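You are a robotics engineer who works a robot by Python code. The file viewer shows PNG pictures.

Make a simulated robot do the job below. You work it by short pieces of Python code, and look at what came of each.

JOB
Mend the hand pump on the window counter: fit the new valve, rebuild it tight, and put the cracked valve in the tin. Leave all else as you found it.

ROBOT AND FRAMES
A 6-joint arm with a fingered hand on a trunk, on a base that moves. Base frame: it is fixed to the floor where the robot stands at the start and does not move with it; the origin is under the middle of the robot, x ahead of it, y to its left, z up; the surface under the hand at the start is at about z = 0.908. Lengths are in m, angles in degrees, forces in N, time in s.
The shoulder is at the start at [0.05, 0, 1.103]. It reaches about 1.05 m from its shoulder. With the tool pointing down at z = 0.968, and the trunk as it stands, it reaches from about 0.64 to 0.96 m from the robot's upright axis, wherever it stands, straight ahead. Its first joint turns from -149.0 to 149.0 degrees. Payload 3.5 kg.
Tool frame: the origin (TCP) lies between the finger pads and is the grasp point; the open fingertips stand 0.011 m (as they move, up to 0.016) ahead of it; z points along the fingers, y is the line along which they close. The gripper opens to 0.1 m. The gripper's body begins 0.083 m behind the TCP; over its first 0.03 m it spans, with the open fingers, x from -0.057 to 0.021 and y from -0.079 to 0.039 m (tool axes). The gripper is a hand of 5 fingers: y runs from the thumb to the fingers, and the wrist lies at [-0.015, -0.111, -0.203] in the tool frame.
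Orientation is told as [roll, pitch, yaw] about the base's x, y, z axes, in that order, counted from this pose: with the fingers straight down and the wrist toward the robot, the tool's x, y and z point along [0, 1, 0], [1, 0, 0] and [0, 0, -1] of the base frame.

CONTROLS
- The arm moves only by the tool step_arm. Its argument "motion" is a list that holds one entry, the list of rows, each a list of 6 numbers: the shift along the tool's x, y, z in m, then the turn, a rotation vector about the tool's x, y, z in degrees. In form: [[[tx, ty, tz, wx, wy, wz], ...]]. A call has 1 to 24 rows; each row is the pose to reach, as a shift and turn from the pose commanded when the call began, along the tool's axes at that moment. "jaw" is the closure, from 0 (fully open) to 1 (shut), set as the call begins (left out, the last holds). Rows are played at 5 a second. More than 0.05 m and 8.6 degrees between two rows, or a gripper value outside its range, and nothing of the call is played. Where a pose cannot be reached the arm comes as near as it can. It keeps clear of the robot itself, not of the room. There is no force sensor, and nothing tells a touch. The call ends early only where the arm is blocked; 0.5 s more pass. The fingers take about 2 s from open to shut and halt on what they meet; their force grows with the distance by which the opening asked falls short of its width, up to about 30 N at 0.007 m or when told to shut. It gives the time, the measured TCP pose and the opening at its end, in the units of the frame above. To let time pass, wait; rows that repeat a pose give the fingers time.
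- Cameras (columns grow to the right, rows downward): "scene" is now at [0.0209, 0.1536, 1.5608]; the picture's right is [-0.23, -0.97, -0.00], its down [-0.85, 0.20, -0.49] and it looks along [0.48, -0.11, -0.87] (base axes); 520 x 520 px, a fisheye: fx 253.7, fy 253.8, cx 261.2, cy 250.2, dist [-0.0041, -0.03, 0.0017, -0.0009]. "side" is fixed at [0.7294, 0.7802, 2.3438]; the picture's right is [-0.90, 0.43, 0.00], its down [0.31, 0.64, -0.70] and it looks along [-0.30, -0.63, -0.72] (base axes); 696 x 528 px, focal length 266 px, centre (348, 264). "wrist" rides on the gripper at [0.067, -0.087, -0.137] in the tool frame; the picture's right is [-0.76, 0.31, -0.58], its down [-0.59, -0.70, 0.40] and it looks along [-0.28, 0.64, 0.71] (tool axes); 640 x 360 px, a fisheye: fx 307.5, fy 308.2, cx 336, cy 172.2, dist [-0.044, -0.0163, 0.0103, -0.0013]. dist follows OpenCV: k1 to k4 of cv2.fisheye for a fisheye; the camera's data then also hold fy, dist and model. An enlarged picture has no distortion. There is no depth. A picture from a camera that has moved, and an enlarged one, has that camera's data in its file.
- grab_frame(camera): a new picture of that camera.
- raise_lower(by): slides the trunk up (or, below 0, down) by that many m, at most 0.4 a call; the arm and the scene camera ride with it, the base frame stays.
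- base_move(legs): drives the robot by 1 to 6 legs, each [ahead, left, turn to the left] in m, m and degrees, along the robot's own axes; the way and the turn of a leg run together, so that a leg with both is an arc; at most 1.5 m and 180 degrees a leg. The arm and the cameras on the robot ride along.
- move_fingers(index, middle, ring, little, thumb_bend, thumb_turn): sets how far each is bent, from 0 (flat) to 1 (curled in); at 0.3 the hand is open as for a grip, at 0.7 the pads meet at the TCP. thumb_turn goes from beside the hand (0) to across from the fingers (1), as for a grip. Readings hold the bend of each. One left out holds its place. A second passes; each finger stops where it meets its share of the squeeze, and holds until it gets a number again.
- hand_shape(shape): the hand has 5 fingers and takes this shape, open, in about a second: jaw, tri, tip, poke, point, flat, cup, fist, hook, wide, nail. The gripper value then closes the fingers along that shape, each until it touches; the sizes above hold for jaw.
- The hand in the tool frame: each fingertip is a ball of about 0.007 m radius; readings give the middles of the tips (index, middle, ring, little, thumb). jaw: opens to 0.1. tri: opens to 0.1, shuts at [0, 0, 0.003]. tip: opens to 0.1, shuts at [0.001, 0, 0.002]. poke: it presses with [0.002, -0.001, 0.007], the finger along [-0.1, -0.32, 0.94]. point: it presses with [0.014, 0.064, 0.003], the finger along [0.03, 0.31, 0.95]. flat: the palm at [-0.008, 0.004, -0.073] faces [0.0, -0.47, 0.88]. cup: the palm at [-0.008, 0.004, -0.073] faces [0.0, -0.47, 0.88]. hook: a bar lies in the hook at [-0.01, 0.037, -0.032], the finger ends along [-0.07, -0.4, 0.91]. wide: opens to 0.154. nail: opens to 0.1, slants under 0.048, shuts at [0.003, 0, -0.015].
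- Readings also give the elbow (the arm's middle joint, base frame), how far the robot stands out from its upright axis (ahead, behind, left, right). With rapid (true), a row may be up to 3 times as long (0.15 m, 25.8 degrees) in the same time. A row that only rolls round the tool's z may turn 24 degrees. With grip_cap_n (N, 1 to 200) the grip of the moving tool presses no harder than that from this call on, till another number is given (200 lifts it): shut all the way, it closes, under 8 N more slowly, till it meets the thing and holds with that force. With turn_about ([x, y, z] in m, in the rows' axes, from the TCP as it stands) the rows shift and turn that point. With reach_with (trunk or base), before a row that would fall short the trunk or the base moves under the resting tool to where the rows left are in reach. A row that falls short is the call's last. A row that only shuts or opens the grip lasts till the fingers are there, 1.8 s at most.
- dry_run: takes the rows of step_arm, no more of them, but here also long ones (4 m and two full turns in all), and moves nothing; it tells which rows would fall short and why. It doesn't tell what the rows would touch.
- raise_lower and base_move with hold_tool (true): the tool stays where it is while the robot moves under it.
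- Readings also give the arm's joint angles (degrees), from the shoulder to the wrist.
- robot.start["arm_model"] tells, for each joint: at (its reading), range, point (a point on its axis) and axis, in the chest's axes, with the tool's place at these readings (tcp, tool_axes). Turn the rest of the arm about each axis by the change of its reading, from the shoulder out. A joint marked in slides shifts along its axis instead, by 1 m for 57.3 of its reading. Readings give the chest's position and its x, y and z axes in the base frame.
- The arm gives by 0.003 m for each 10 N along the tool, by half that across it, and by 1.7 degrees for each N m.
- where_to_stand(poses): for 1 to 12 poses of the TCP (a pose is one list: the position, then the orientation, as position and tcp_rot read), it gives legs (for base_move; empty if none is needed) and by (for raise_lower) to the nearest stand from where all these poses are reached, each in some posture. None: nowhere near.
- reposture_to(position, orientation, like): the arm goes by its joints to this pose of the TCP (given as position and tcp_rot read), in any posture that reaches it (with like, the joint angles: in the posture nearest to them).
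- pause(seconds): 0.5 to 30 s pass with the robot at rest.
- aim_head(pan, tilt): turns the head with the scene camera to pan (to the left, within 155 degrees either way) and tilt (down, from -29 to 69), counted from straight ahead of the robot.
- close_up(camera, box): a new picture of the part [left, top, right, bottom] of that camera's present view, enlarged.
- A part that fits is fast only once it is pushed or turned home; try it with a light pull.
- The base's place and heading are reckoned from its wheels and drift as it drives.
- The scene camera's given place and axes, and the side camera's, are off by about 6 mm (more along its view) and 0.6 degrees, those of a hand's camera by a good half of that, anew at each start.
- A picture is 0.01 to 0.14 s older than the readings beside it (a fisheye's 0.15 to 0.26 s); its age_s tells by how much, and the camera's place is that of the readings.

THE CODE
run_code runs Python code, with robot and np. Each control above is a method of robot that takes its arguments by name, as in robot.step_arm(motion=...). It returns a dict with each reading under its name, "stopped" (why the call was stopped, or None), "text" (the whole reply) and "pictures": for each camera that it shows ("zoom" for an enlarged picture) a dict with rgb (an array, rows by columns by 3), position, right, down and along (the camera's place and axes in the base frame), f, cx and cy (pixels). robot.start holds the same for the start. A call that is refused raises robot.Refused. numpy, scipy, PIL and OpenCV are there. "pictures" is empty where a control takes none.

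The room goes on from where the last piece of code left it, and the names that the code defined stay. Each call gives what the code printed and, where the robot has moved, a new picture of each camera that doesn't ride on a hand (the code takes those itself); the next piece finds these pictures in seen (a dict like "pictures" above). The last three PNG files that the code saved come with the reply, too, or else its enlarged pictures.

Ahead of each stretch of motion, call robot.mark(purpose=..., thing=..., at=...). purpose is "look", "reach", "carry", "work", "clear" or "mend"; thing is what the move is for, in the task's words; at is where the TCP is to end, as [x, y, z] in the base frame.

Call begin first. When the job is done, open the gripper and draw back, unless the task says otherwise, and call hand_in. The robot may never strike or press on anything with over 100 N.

Request:
begin()

```text
The code runs in /workdir/runs/start0.
clock: 0.0
position: [0.6694, -0.3711, 1.0615]
tcp_rot: [0.0, -0.1, 0.0]
finger_gap: 0.1
shape: jaw
bend: [0.3, 0.3, 0.3, 0.3, 0.3, 0.98]
fingertips: [[0.0057, 0.0556, 0.0002], [-0.0112, 0.0576, 0.0035], [-0.028, 0.0579, 0.0002], [-0.0423, 0.0531, -0.0214], [0.0002, -0.0584, 0.003]]
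joint angles: [37.2, 104.1, 0.0, 10.2, 22.2, -74.3, -37.5]
elbow: [0.4815, -0.3259, 1.2363]
trunk travel left (down, up): [-0.598, 0.112]
robot x, y, heading: [-0.0033, -0.0014, 0.1]
stands out: [0.74, 0.31, 0.31, 0.438]
chest position: [-0.0008, -0.0014, 1.103]
chest axes: [[1.0, 0.0, 0.0007], [0.0, 1.0, 0.0002], [-0.0007, -0.0002, 1.0]]
head pan, tilt: [-13.5, 60.6]
at 0 s; pictures: scene, side
```

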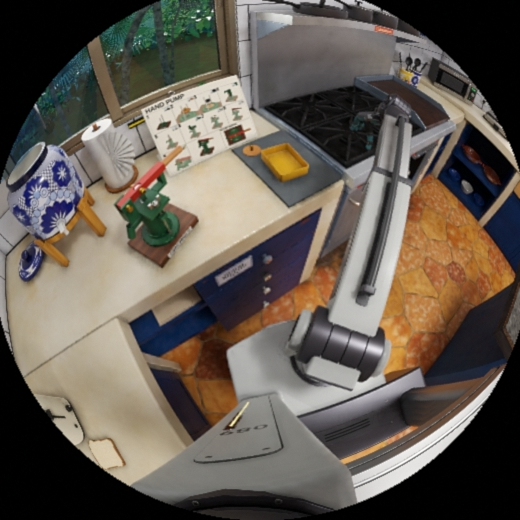

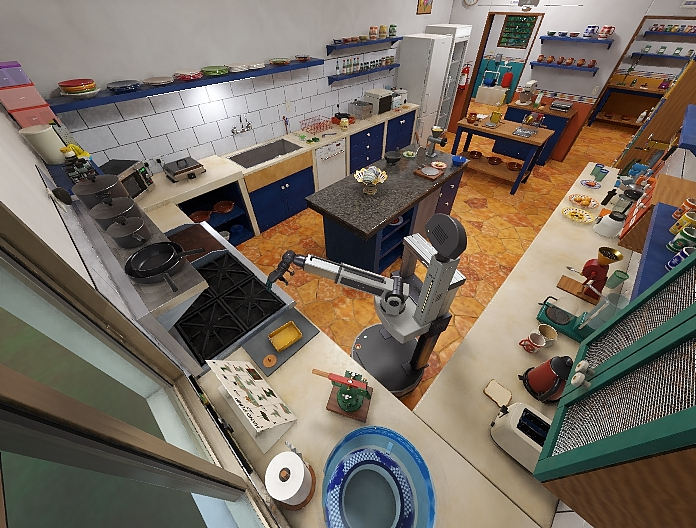

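```python
from PIL import Image
import json
def save(p,name,scale=1):
    im=Image.fromarray(np.asarray(p['rgb']).astype(np.uint8))
    if scale!=1: im=im.resize((int(im.width*scale),int(im.height*scale)),Image.LANCZOS)
    im.save(name)
def cu(cam,box,name):
    r=robot.close_up(camera=cam,box=box)
    p=r['pictures']['zoom']; save(p,name); return p
print(robot.start.keys())
print(robot.start['arm_model'])
z1=cu('scene',[135,70,265,180],'card.png')
z2=cu('scene',[105,150,215,275],'pump.png')
z3=cu('scene',[230,120,340,215],'tin.png')
print({k:v for k,v in z1.items() if k!='rgb'}, z1['rgb'].shape)
```

```text
dict_keys(['stopped', 'text', 'clock', 'position', 'tcp_rot', 'finger_gap', 'shape', 'bend', 'fingertips', 'joint angles', 'elbow', 'trunk travel left (down, up)', 'robot x, y, heading', 'stands out', 'chest position', 'chest axes', 'head pan, tilt', 'pictures', 'arm_model'])
{'at': [37.21, 104.12, 0.0, 10.22, 22.21, -74.34, -37.51], 'range': [[-147.0, 147.0], [38.0, 138.0], [0.0, 0.0], [0.0, 19.0], [-164.0, 164.0], [-115.0, 115.0], [-172.0, 172.0]], 'point': [[0.0507, 0.0002, -0.1297], [0.0508, 0.0002, 0.0003], [0.3289, -0.2109, 0.088], [0.4822, -0.3272, 0.1363], [0.4822, -0.3272, 0.1363], [0.5594, -0.3859, 0.1606], [0.5985, -0.3859, 0.1087]], 'axis': [[-0.0007, -0.0002, -1.0], [-0.6047, -0.7965, 0.0006], [0.0, 0.0, 0.0], [0.7726, -0.5864, 0.2436], [0.7726, -0.5864, 0.2436], [-0.4866, -0.7932, -0.3661], [0.6013, -0.0001, -0.799]], 'slides': [False, False, False, True, False, False, False], 'tcp': [0.6705, -0.3709, -0.0424], 'tool_axes': [[0.0001, 1.0, -0.0001], [1.0, -0.0001, -0.0006], [-0.0006, -0.0001, -1.0]]}
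{'position': array([0.0209, 0.1536, 1.5608]), 'right': array([-2.326e-01, -9.726e-01, -3.000e-04]), 'down': array([-0.847 ,  0.2027, -0.4915]), 'along': array([ 0.4781, -0.114 , -0.8709]), 'f': 721.7, 'cx': 506.7, 'cy': 723.9, 'age_s': 0.247} (520, 520, 3)
at 0 s; pictures: card.png, pump.png, tin.png
```

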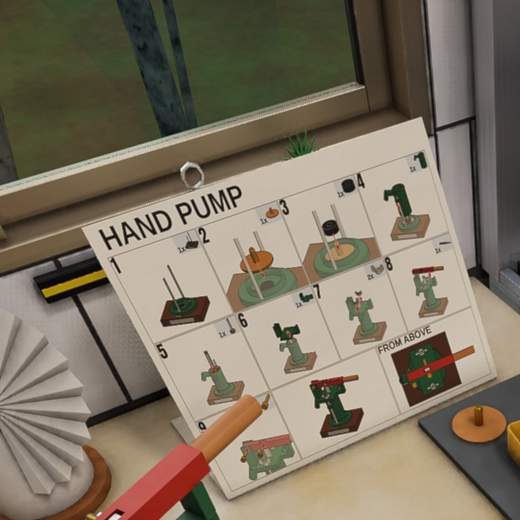

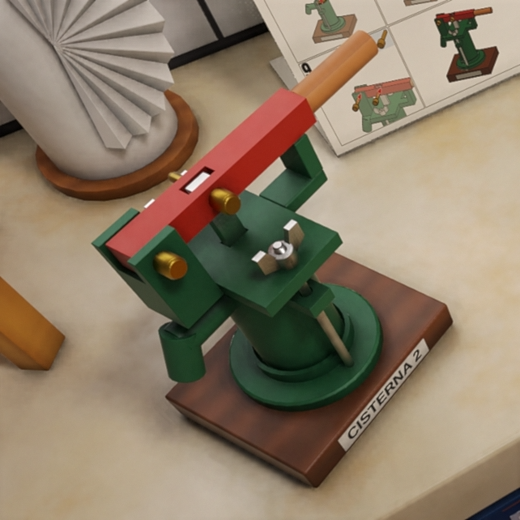

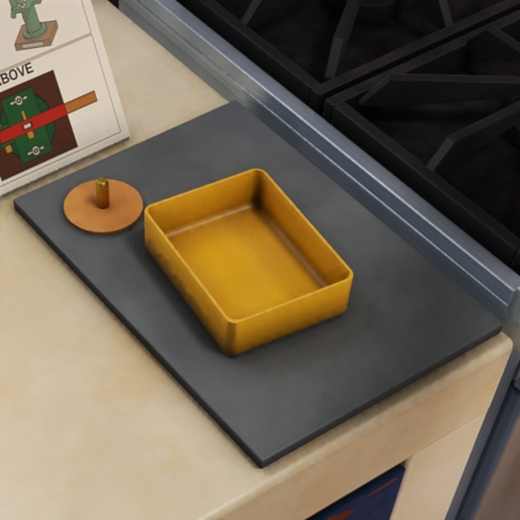

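```python
def cus(cam,box,name,s=2):
    r=robot.close_up(camera=cam,box=box)
    p=r['pictures']['zoom']; save(p,name,s); return p
a=cus('scene',[148,95,208,155],'c1.png')
a=cus('scene',[190,85,255,150],'c2.png')
a=cus('scene',[165,125,225,180],'c3.png')
```

```text
at 0 s; pictures: c1.png, c2.png, c3.png
```

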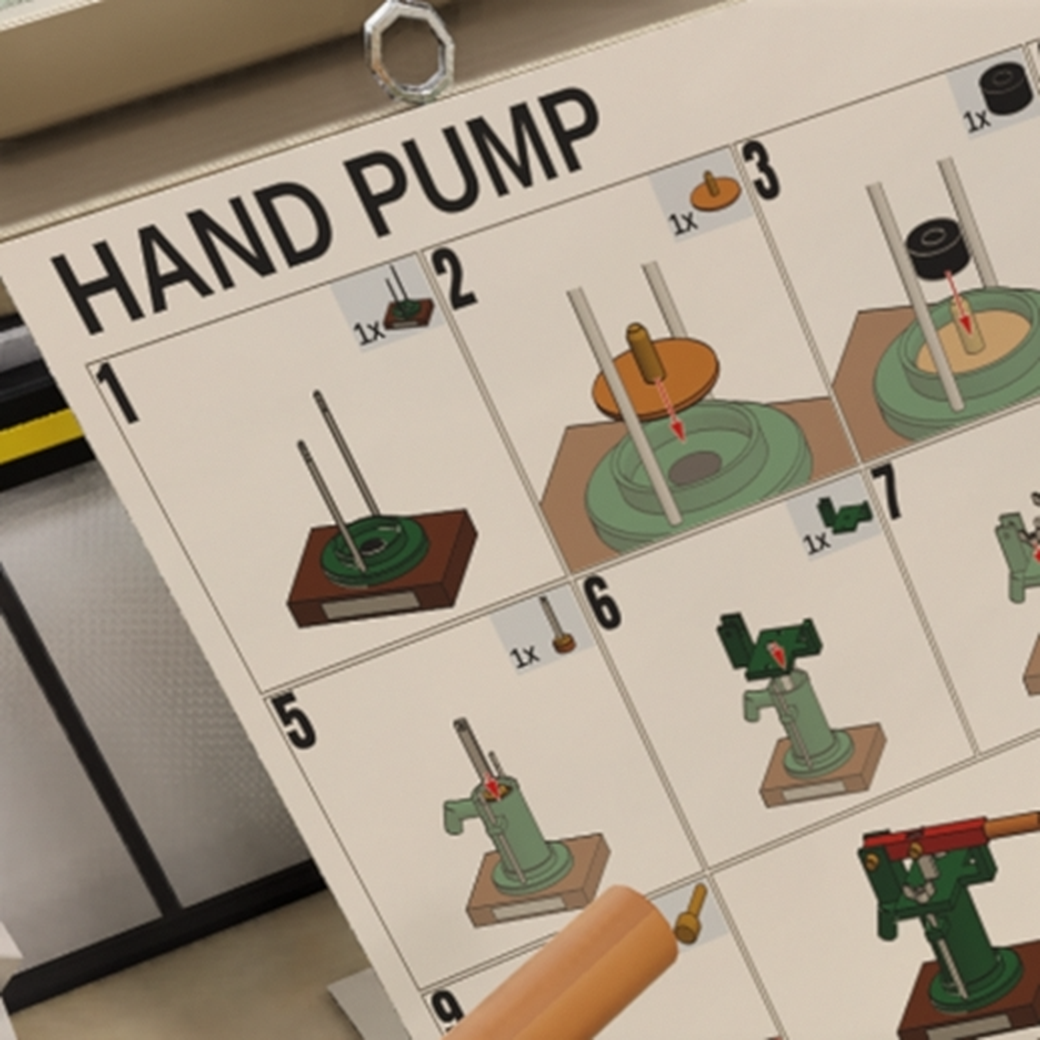

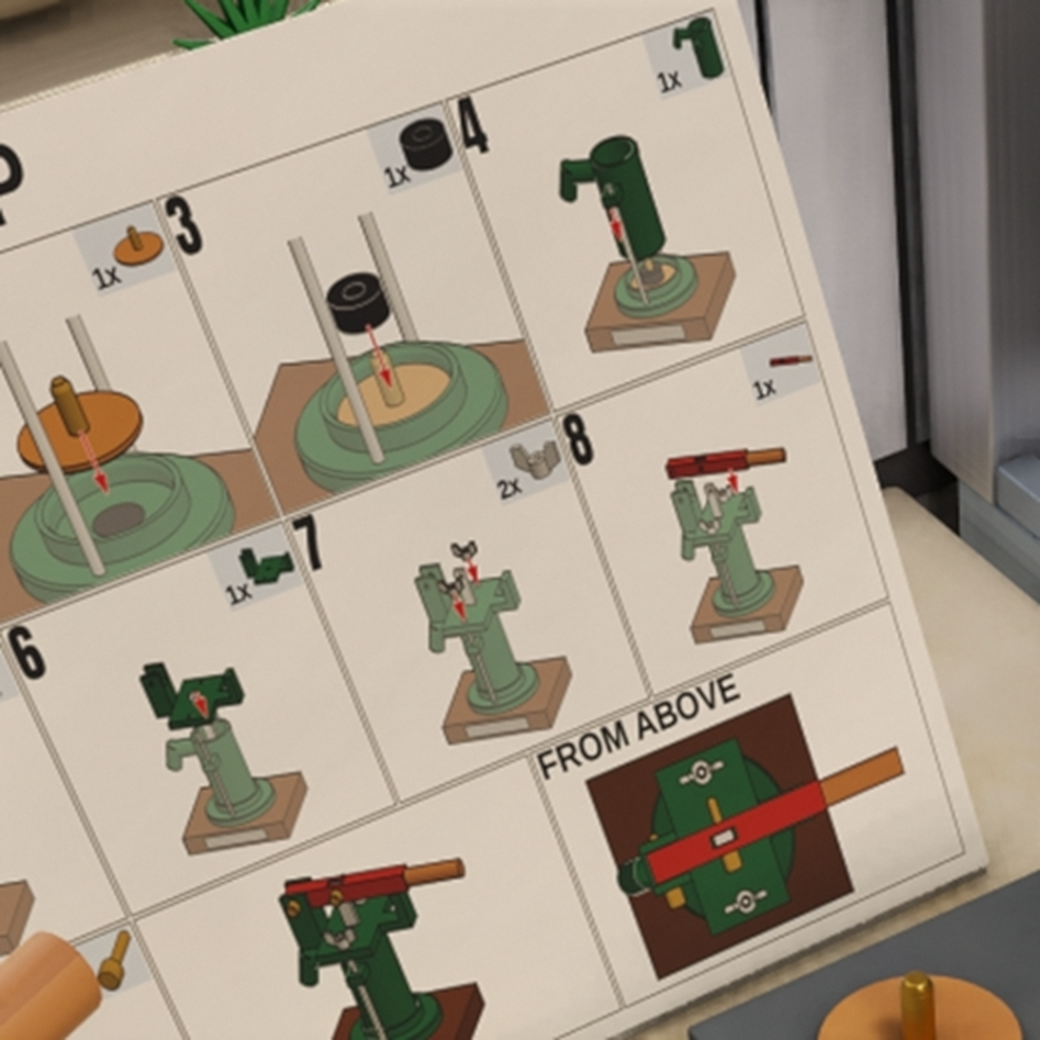

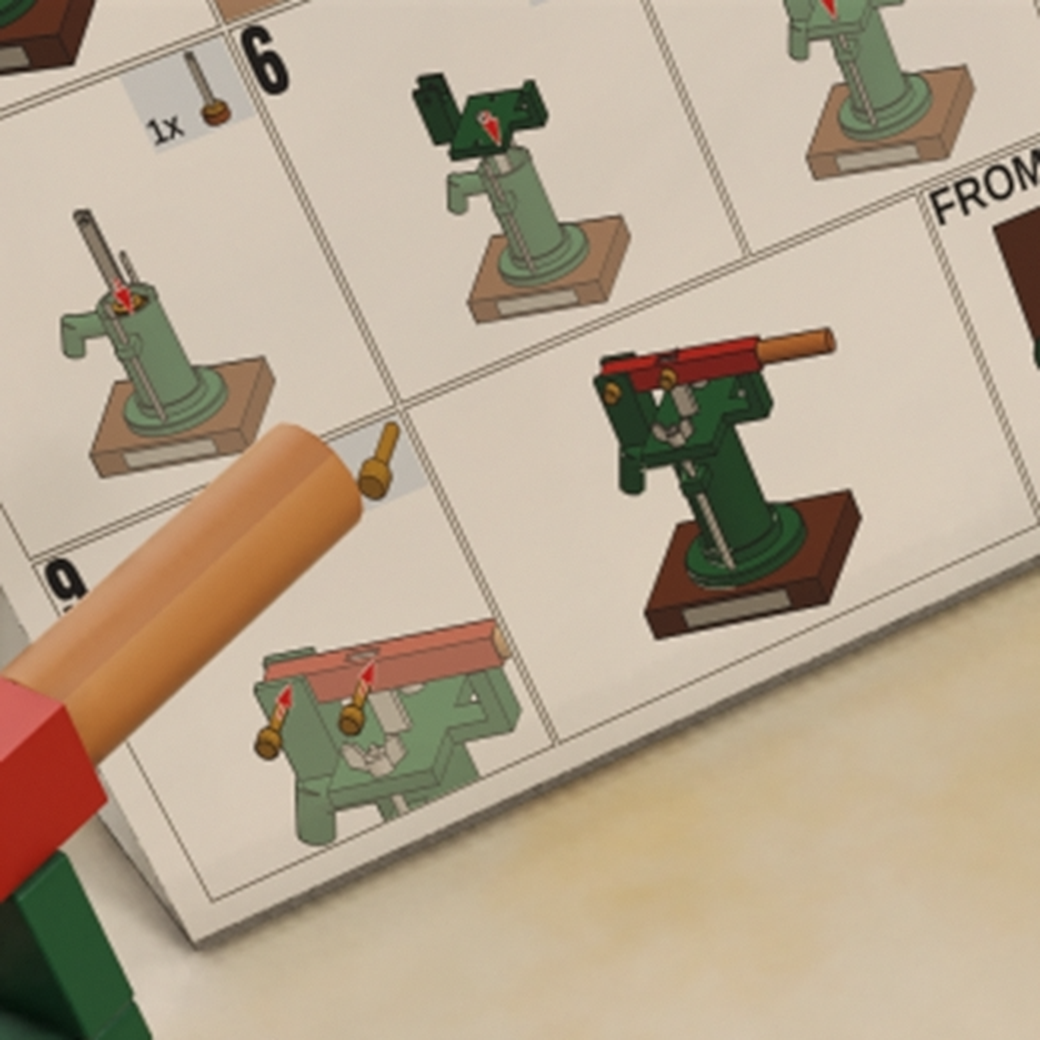

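```python
s_pump=cus('side',[305,355,385,435],'c1.png')
s_tin=cus('side',[200,300,330,430],'c2.png')
sc_top=cus('scene',[115,165,175,225],'c3.png')
for p in (s_pump,s_tin,sc_top): print({k:v for k,v in p.items() if k!='rgb'}, p['rgb'].shape)
```

```text
{'position': array([0.7294, 0.7802, 2.3438]), 'right': array([-0.9013,  0.4333,  0.    ]), 'down': array([ 0.3099,  0.6445, -0.699 ]), 'along': array([-0.3028, -0.63  , -0.7152]), 'f': 1756.2, 'cx': 367.8, 'cy': -600.6, 'age_s': 0.028} (528, 696, 3)
{'position': array([0.7294, 0.7802, 2.3438]), 'right': array([-0.9013,  0.4333,  0.    ]), 'down': array([ 0.3099,  0.6445, -0.699 ]), 'along': array([-0.3028, -0.63  , -0.7152]), 'f': 1080.8, 'cx': 685.1, 'cy': -146.2, 'age_s': 0.028} (528, 696, 3)
{'position': array([0.0209, 0.1536, 1.5608]), 'right': array([-2.326e-01, -9.726e-01, -3.000e-04]), 'down': array([-0.847 ,  0.2027, -0.4915]), 'along': array([ 0.4781, -0.114 , -0.8709]), 'f': 1561.9, 'cx': 1074.1, 'cy': 653.8, 'age_s': 0.247} (520, 520, 3)
at 0 s; pictures: c1.png, c2.png, c3.png
```

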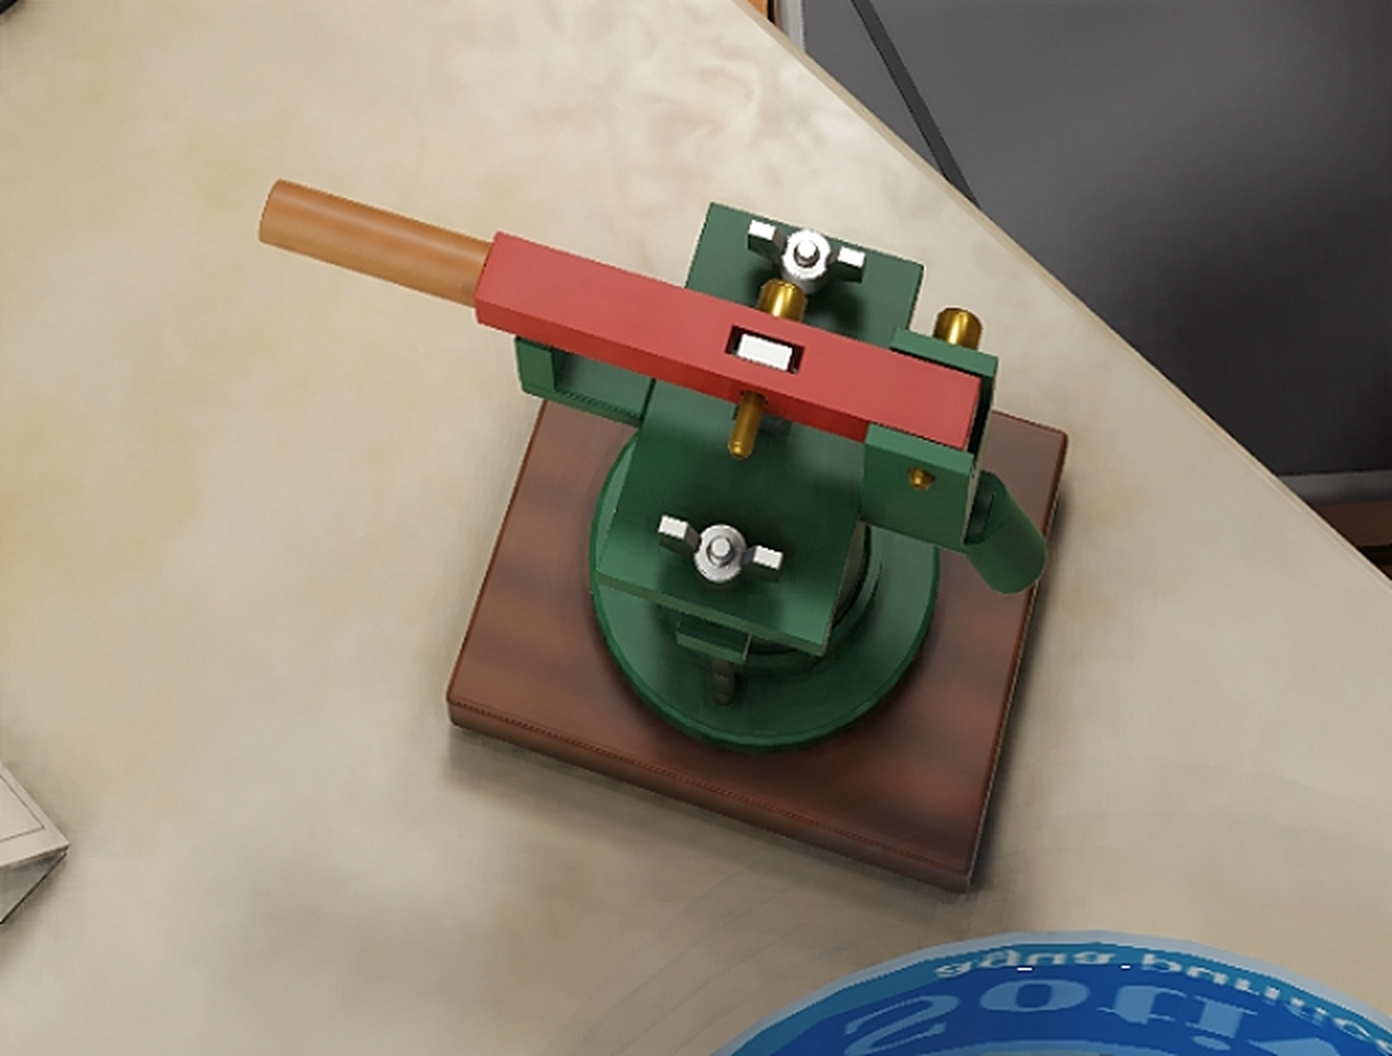

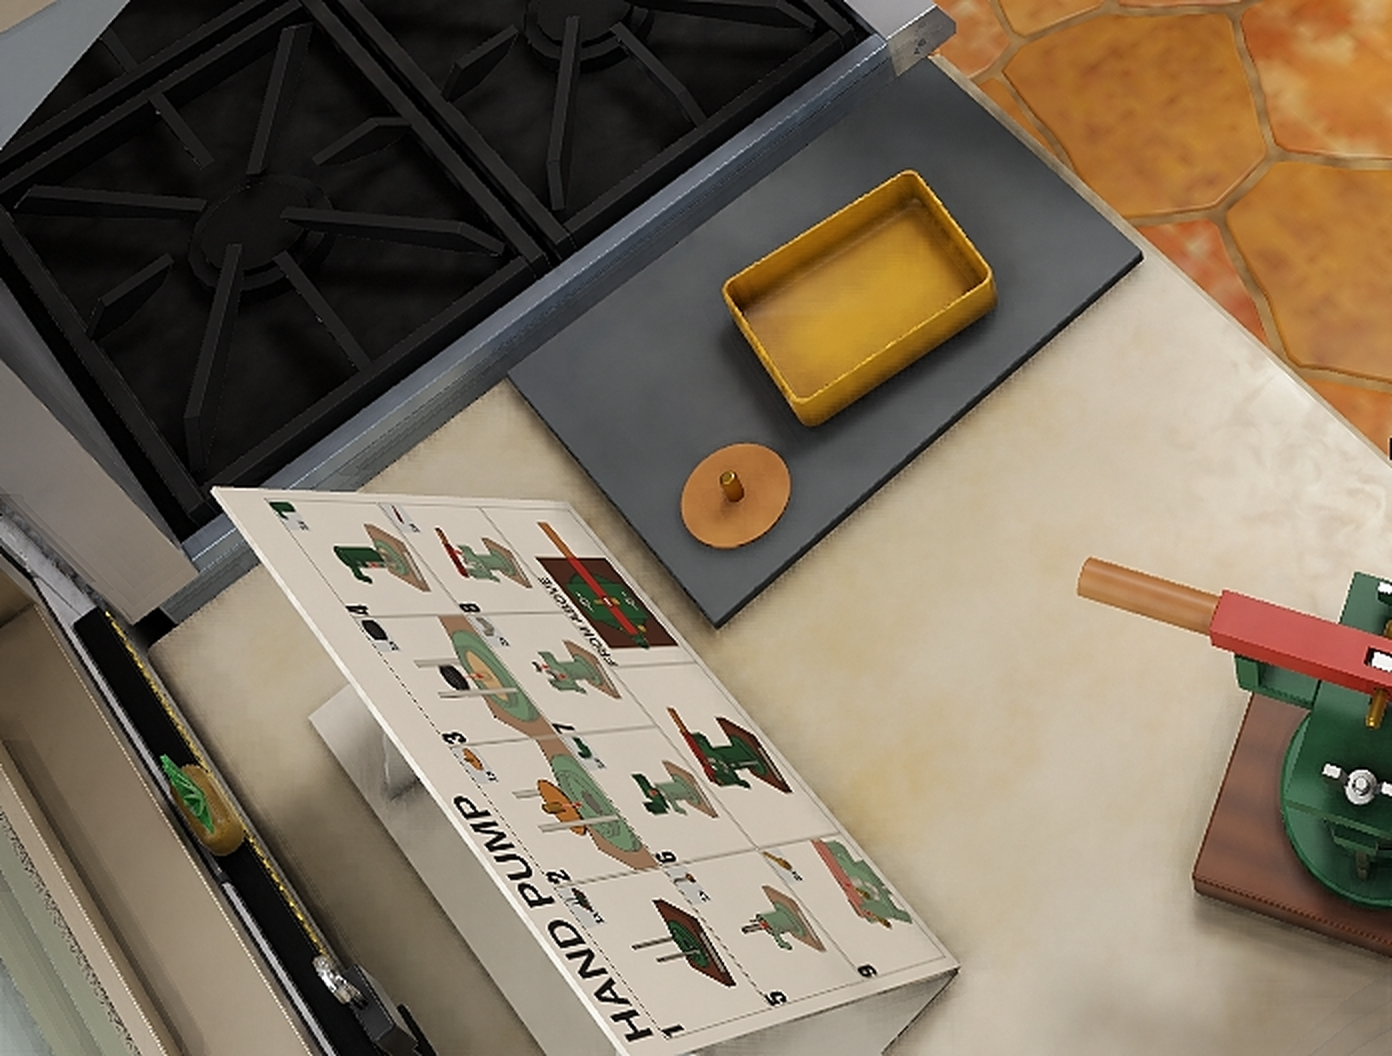

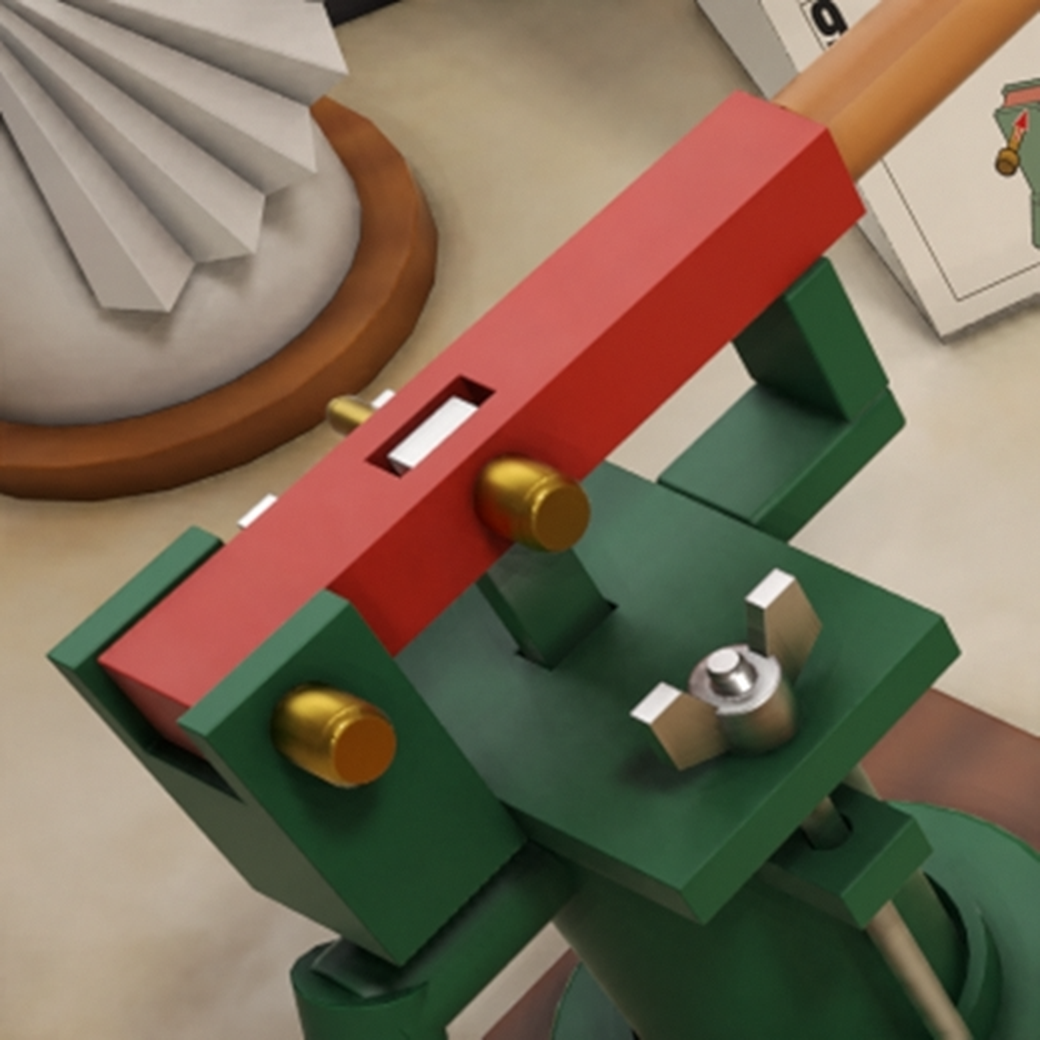

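```python
import cv2
from scipy.spatial.transform import Rotation as Rot
from scipy.optimize import least_squares
np.set_printoptions(precision=4,suppress=True,linewidth=160)
def camR(p): 
    M=np.array([p['right'],p['down'],p['along']],float).T
    U,S,Vt=np.linalg.svd(M); return U@Vt
def ray(p,u,v,s=1):
    if s!=1: u=(u+0.5)/s-0.5; v=(v+0.5)/s-0.5
    if 'dist' in p and p.get('dist') is not None:
        K=np.array([[p['f'],0,p['cx']],[0,p.get('fy',p['f']),p['cy']],[0,0,1.]])
        xd=(u-p['cx'])/p['f']; yd=(v-p['cy'])/p.get('fy',p['f']); rd=np.hypot(xd,yd); th=rd; k=p['dist']
        for i in range(30):
            th=rd/(1+k[0]*th**2+k[1]*th**4+k[2]*th**6+k[3]*th**8)
        d=np.array([np.sin(th)*xd/max(rd,1e-9),np.sin(th)*yd/max(rd,1e-9),np.cos(th)])
    else:
        d=np.array([(u-p['cx'])/p['f'],(v-p['cy'])/p['f'],1.])
    d=camR(p)@d
    return np.array(p['position'],float),d/np.linalg.norm(d)
def proj(p,X,s=1):
    X=np.atleast_2d(X); c=(X-np.array(p['position']))@camR(p)
    if 'dist' in p and p.get('dist') is not None:
        r=np.hypot(c[:,0],c[:,1]); th=np.arctan2(r,c[:,2]); k=p['dist']
        rd=th*(1+k[0]*th**2+k[1]*th**4+k[2]*th**6+k[3]*th**8)
        uv=np.stack([p['f']*rd*c[:,0]/np.maximum(r,1e-9)+p['cx'],p.get('fy',p['f'])*rd*c[:,1]/np.maximum(r,1e-9)+p['cy']],1)
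    else:
        uv=np.stack([p['f']*c[:,0]/c[:,2]+p['cx'],p['f']*c[:,1]/c[:,2]+p['cy']],1)
    return (uv+0.5)*s-0.5
def tri(*rays):
    A=np.zeros((3,3));b=np.zeros(3)
    for o,d in rays:
        M=np.eye(3)-np.outer(d,d);A+=M;b+=M@o
    X=np.linalg.solve(A,b)
    return X,[round(float(np.linalg.norm(np.cross(X-o,d))),4) for o,d in rays]
def onz(r,z):
    o,d=r; return o+d*(z-o[2])/d[2]
pts={'lev_hn':((498,233),(826,123)),'lev_hf':((476,293),(738,91)),'lev_pf':((968,447),(99,659)),
'pl_hn':((711,203),(944,616)),'pl_pn':((923,265),(682,888)),'rodn':((806,249),(724,661)),
'slot_hn':((734,325),(495,391)),'slot_pf':((798,375),(366,460)),'forkn_pn':((997,357),(192,742)),'forkf_pf':((971,474),(48,656)),
'wing_h':((762,229),(770,588)),'wing_p':((851,256),(655,703))}
for k,(a,b) in pts.items():
    print(k,*tri(ray(s_pump,*a,2),ray(sc_top,*b,2)))
for k,(a,b) in {'base_pn':((1068,433),(314,472)),'base_pf':((969,872),(165,397))}.items():
    print(k,*tri(ray(s_pump,*a,2),ray(z2,*b)))
for k,(a,b) in {'mat1':((1143,254),(262,463)),'mat2':((719,623),(14,199)),'mat3':((509,373),(236,100)),'stem':((728,477),(102,181)),'tin1':((993,278),(231,322)),'tin2':((724,290),(259,168))}.items():
    print(k,*tri(ray(s_tin,*a,2),ray(z3,*b)))
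P0=robot.start['pictures']
print({k:v for k,v in P0['scene'].items() if k!='rgb'})
for uv in [(130,321),(215,266),(322,205),(344,180),(25,378),(190,445)]:
    print(uv,onz(ray(P0['scene'],*uv),0.908))
```

```text
lev_hn [0.59   0.2957 1.1258] [0.0022, 0.0022]
lev_hf [0.6045 0.3122 1.1259] [0.0013, 0.0013]
lev_pf [0.4771 0.4288 1.1247] [0.0023, 0.0023]
pl_hn [0.5089 0.2957 1.0668] [0.0025, 0.0025]
pl_pn [0.4498 0.3492 1.0666] [0.0026, 0.0026]
rodn [0.4887 0.3329 1.0858] [0.0021, 0.0021]
slot_hn [0.5296 0.3596 1.1249] [0.0017, 0.0017]
slot_pf [0.5173 0.3835 1.1243] [0.0019, 0.0019]
forkn_pn [0.4535 0.4092 1.1255] [0.0004, 0.0004]
forkf_pf [0.48   0.4373 1.125 ] [0.0018, 0.0018]
wing_h [0.5006 0.3217 1.0911] [0.002, 0.002]
wing_p [0.4762 0.344  1.0907] [0.0019, 0.0019]
base_pn [0.397  0.3758 0.9094] [0.0067, 0.0067]
base_pf [0.5032 0.4973 0.9124] [0.0031, 0.0031]
mat1 [ 0.5203 -0.0576  0.8988] [0.006, 0.006]
mat2 [0.8737 0.0789 0.9025] [0.0054, 0.0054]
mat3 [ 0.9654 -0.1622  0.905 ] [0.0063, 0.0063]
stem [ 0.8408 -0.0001  0.9327] [0.0044, 0.0044]
tin1 [ 0.6312 -0.0602  0.9437] [0.0057, 0.0057]
tin2 [ 0.8082 -0.1354  0.9446] [0.0065, 0.0065]
{'position': array([0.0209, 0.1536, 1.5608]), 'right': array([-0.2326, -0.9726, -0.0003]), 'down': array([-0.847 ,  0.2027, -0.4915]), 'along': array([ 0.4781, -0.114 , -0.8709]), 'f': 253.7, 'cx': 261.2, 'cy': 250.2, 'fy': 253.8, 'dist': array([-0.0041, -0.03  ,  0.0017, -0.0009]), 'model': 'fisheye', 'age_s': 0.247}
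(130, 321) [0.2406 0.4868 0.908 ]
(215, 266) [0.3594 0.2101 0.908 ]
(322, 205) [ 0.5027 -0.1739  0.908 ]
(344, 180) [ 0.603  -0.3077  0.908 ]
(25, 378) [0.0568 1.0384 0.908 ]
(190, 445) [-0.1243  0.3721  0.908 ]
at 0 s; pictures: none, as the robot has not moved
```

```python
def ortho(p,x0,x1,y0,y1,z,res,s=1,grid=0.1):
    xs=np.arange(x1,x0,-res); ys=np.arange(y1,y0,-res)
    X,Y=np.meshgrid(xs,ys,indexing='ij')
    uv=proj(p,np.stack([X.ravel(),Y.ravel(),np.full(X.size,z)],1)).reshape(X.shape+(2,)).astype(np.float32)
    im=cv2.remap(np.asarray(p['rgb']).astype(np.uint8),uv[...,0],uv[...,1],cv2.INTER_CUBIC)
    if grid:
        for gx in np.arange(np.ceil(x0/grid)*grid,x1,grid):
            r=int(round((x1-gx)/res)); cv2.line(im,(0,r),(im.shape[1],r),(0,255,255),1); cv2.putText(im,'%.2f'%gx,(2,r-2),0,0.4,(255,0,0),1)
        for gy in np.arange(np.ceil(y0/grid)*grid,y1,grid):
            c=int(round((y1-gy)/res)); cv2.line(im,(c,0),(c,im.shape[0]),(0,255,255),1); cv2.putText(im,'%.2f'%gy,(c+2,12),0,0.4,(255,0,0),1)
    return im
Image.fromarray(ortho(P0['side'],-1.0,1.3,-1.2,1.1,0.905,0.002)).save('c1.png')
Image.fromarray(ortho(P0['scene'],-1.0,1.3,-1.2,1.1,0.905,0.002)).save('c2.png')
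w=robot.grab_frame(camera='wrist'); print(w.keys()); w0=w['pictures']['wrist']; save(w0,'c3.png',2)
print({k:v for k,v in w0.items() if k!='rgb'})
```

```text
dict_keys(['stopped', 'text', 'taken', 'pictures'])
{'position': array([ 0.5837, -0.3045,  1.1993]), 'right': array([ 0.306 , -0.7565,  0.5779]), 'down': array([-0.7025, -0.5891, -0.3993]), 'along': array([ 0.6424, -0.2839, -0.7118]), 'f': 307.5, 'cx': 336.0, 'cy': 172.2, 'fy': 308.2, 'dist': array([-0.044 , -0.0163,  0.0103, -0.0013]), 'model': 'fisheye', 'age_s': 0.196}
at 0 s; pictures: c1.png, c2.png, c3.png
```

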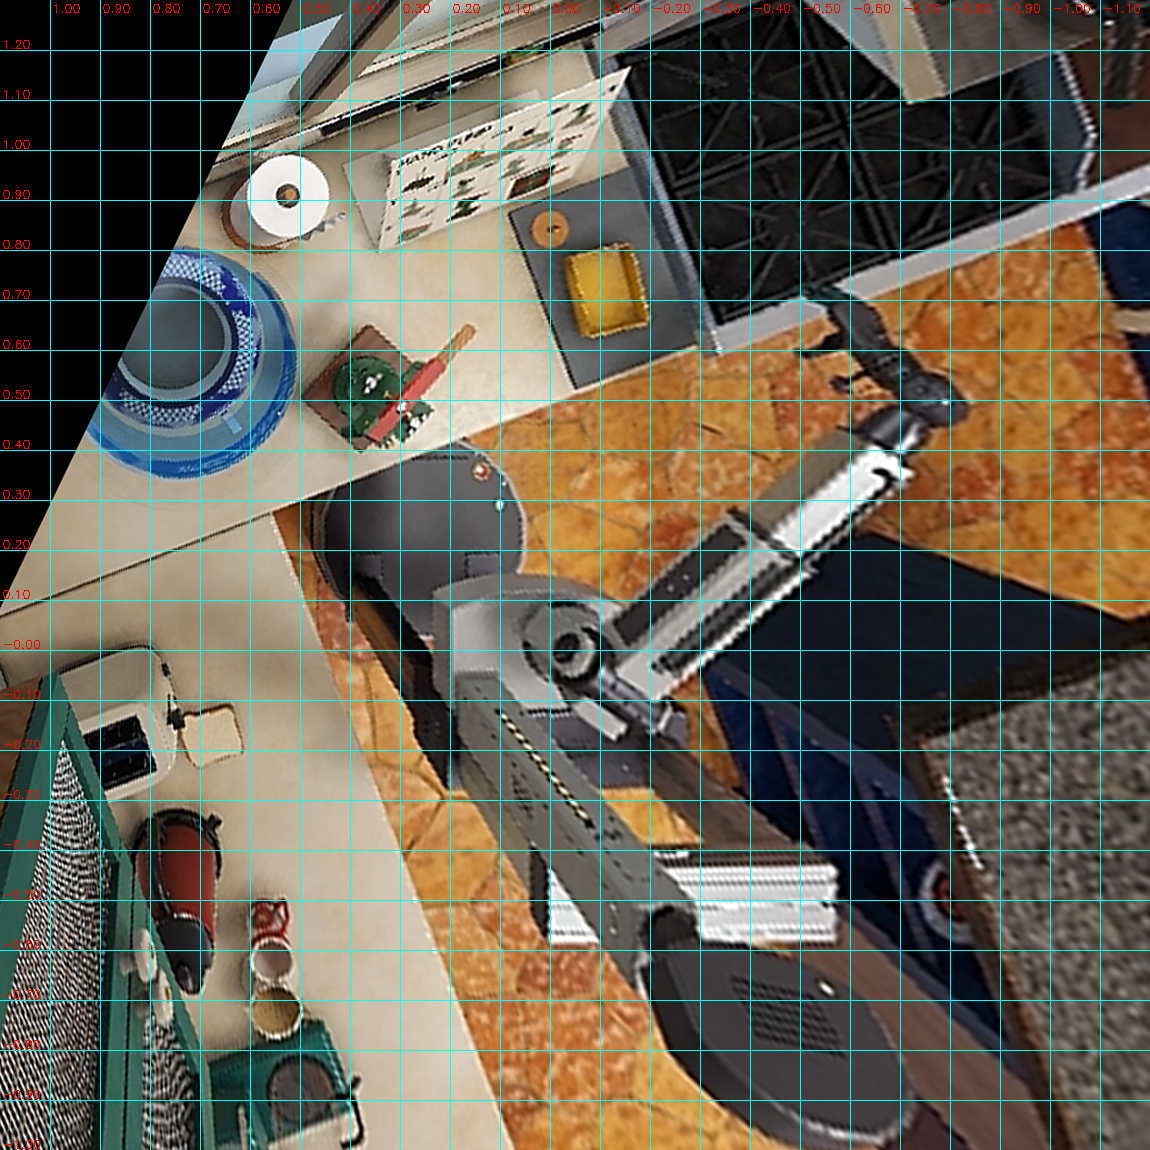

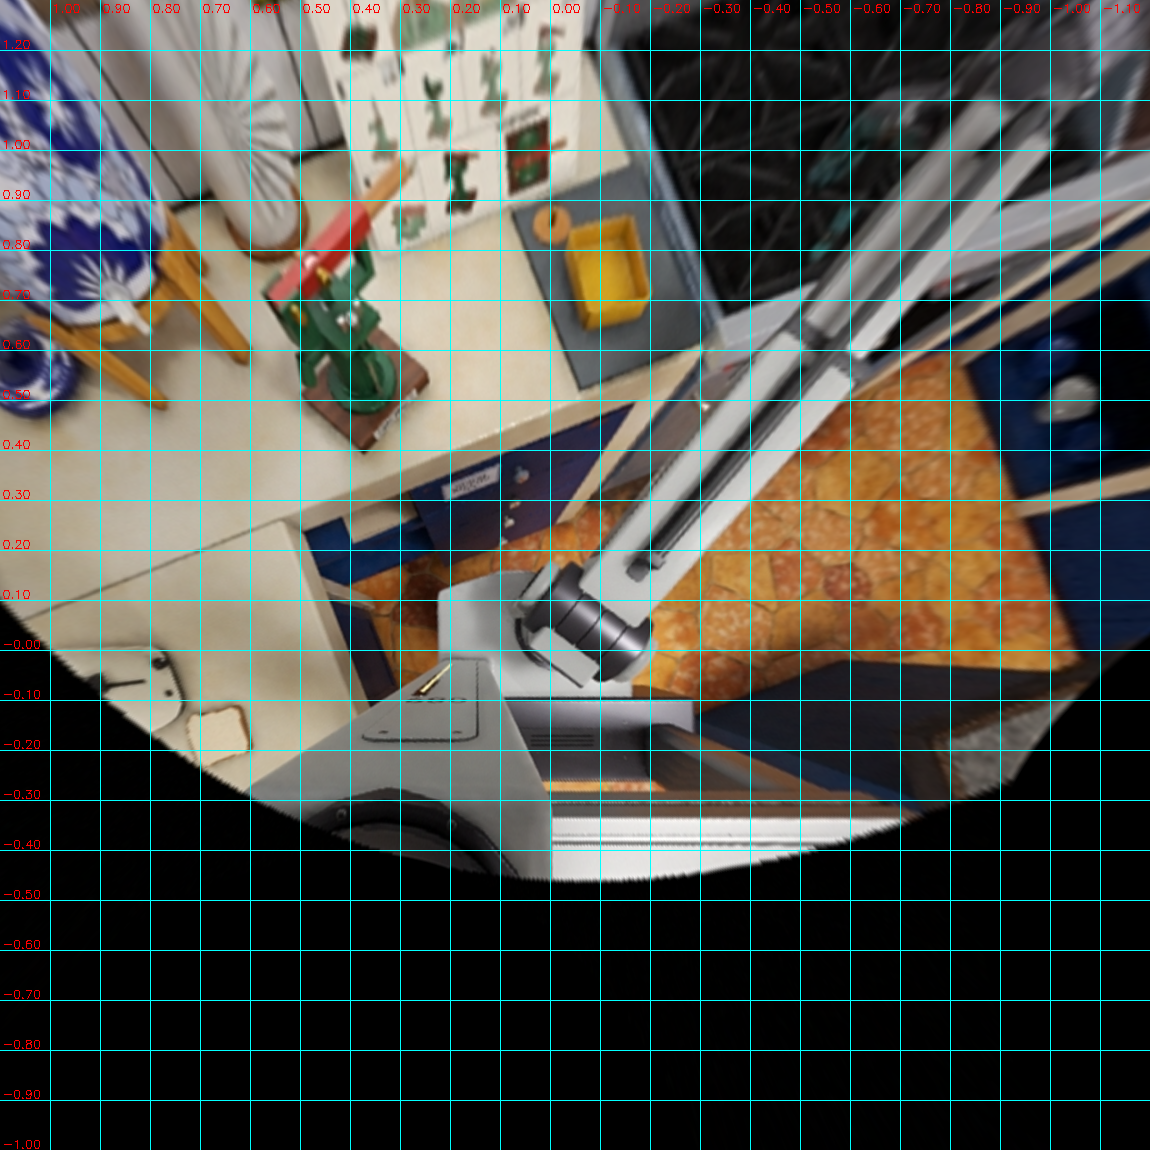

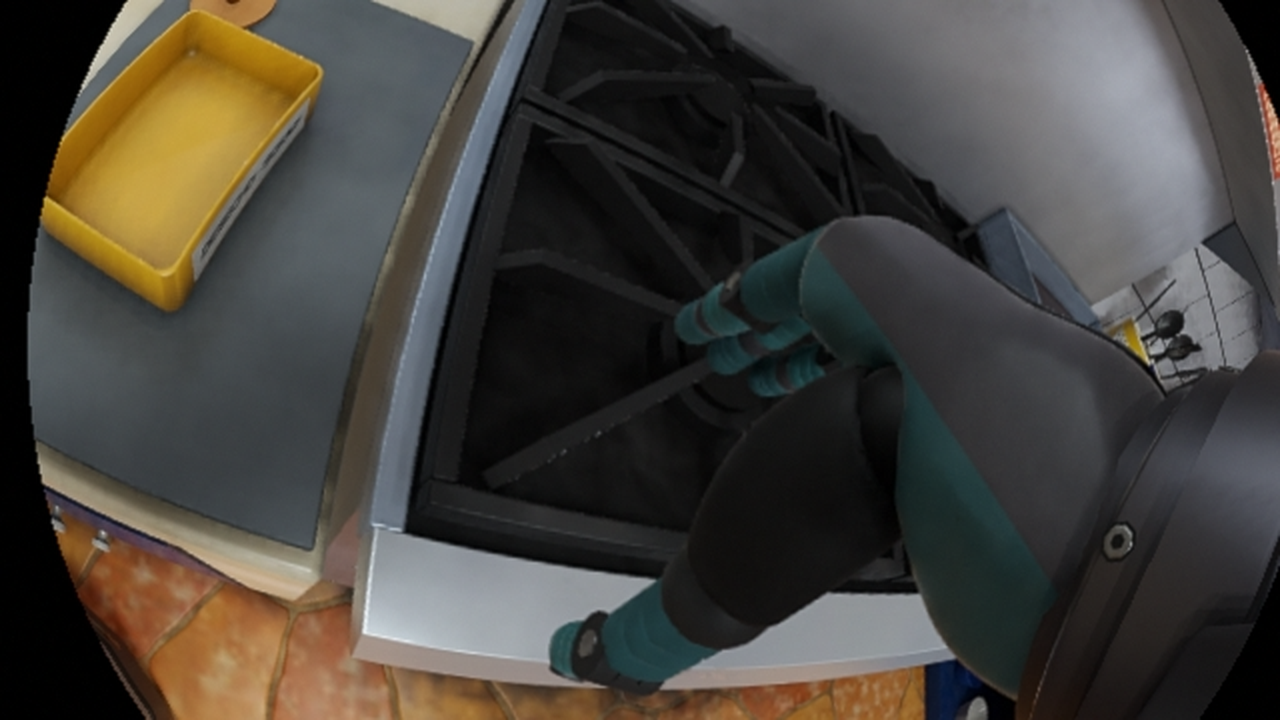

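```python
h1=cus('scene',[350,90,420,160],'c1.png')
h2=cus('side',[255,240,325,300],'c2.png')
sc_low=cus('scene',[128,200,200,268],'c3.png')
```

```text
at 0 s; pictures: c1.png, c2.png, c3.png
```

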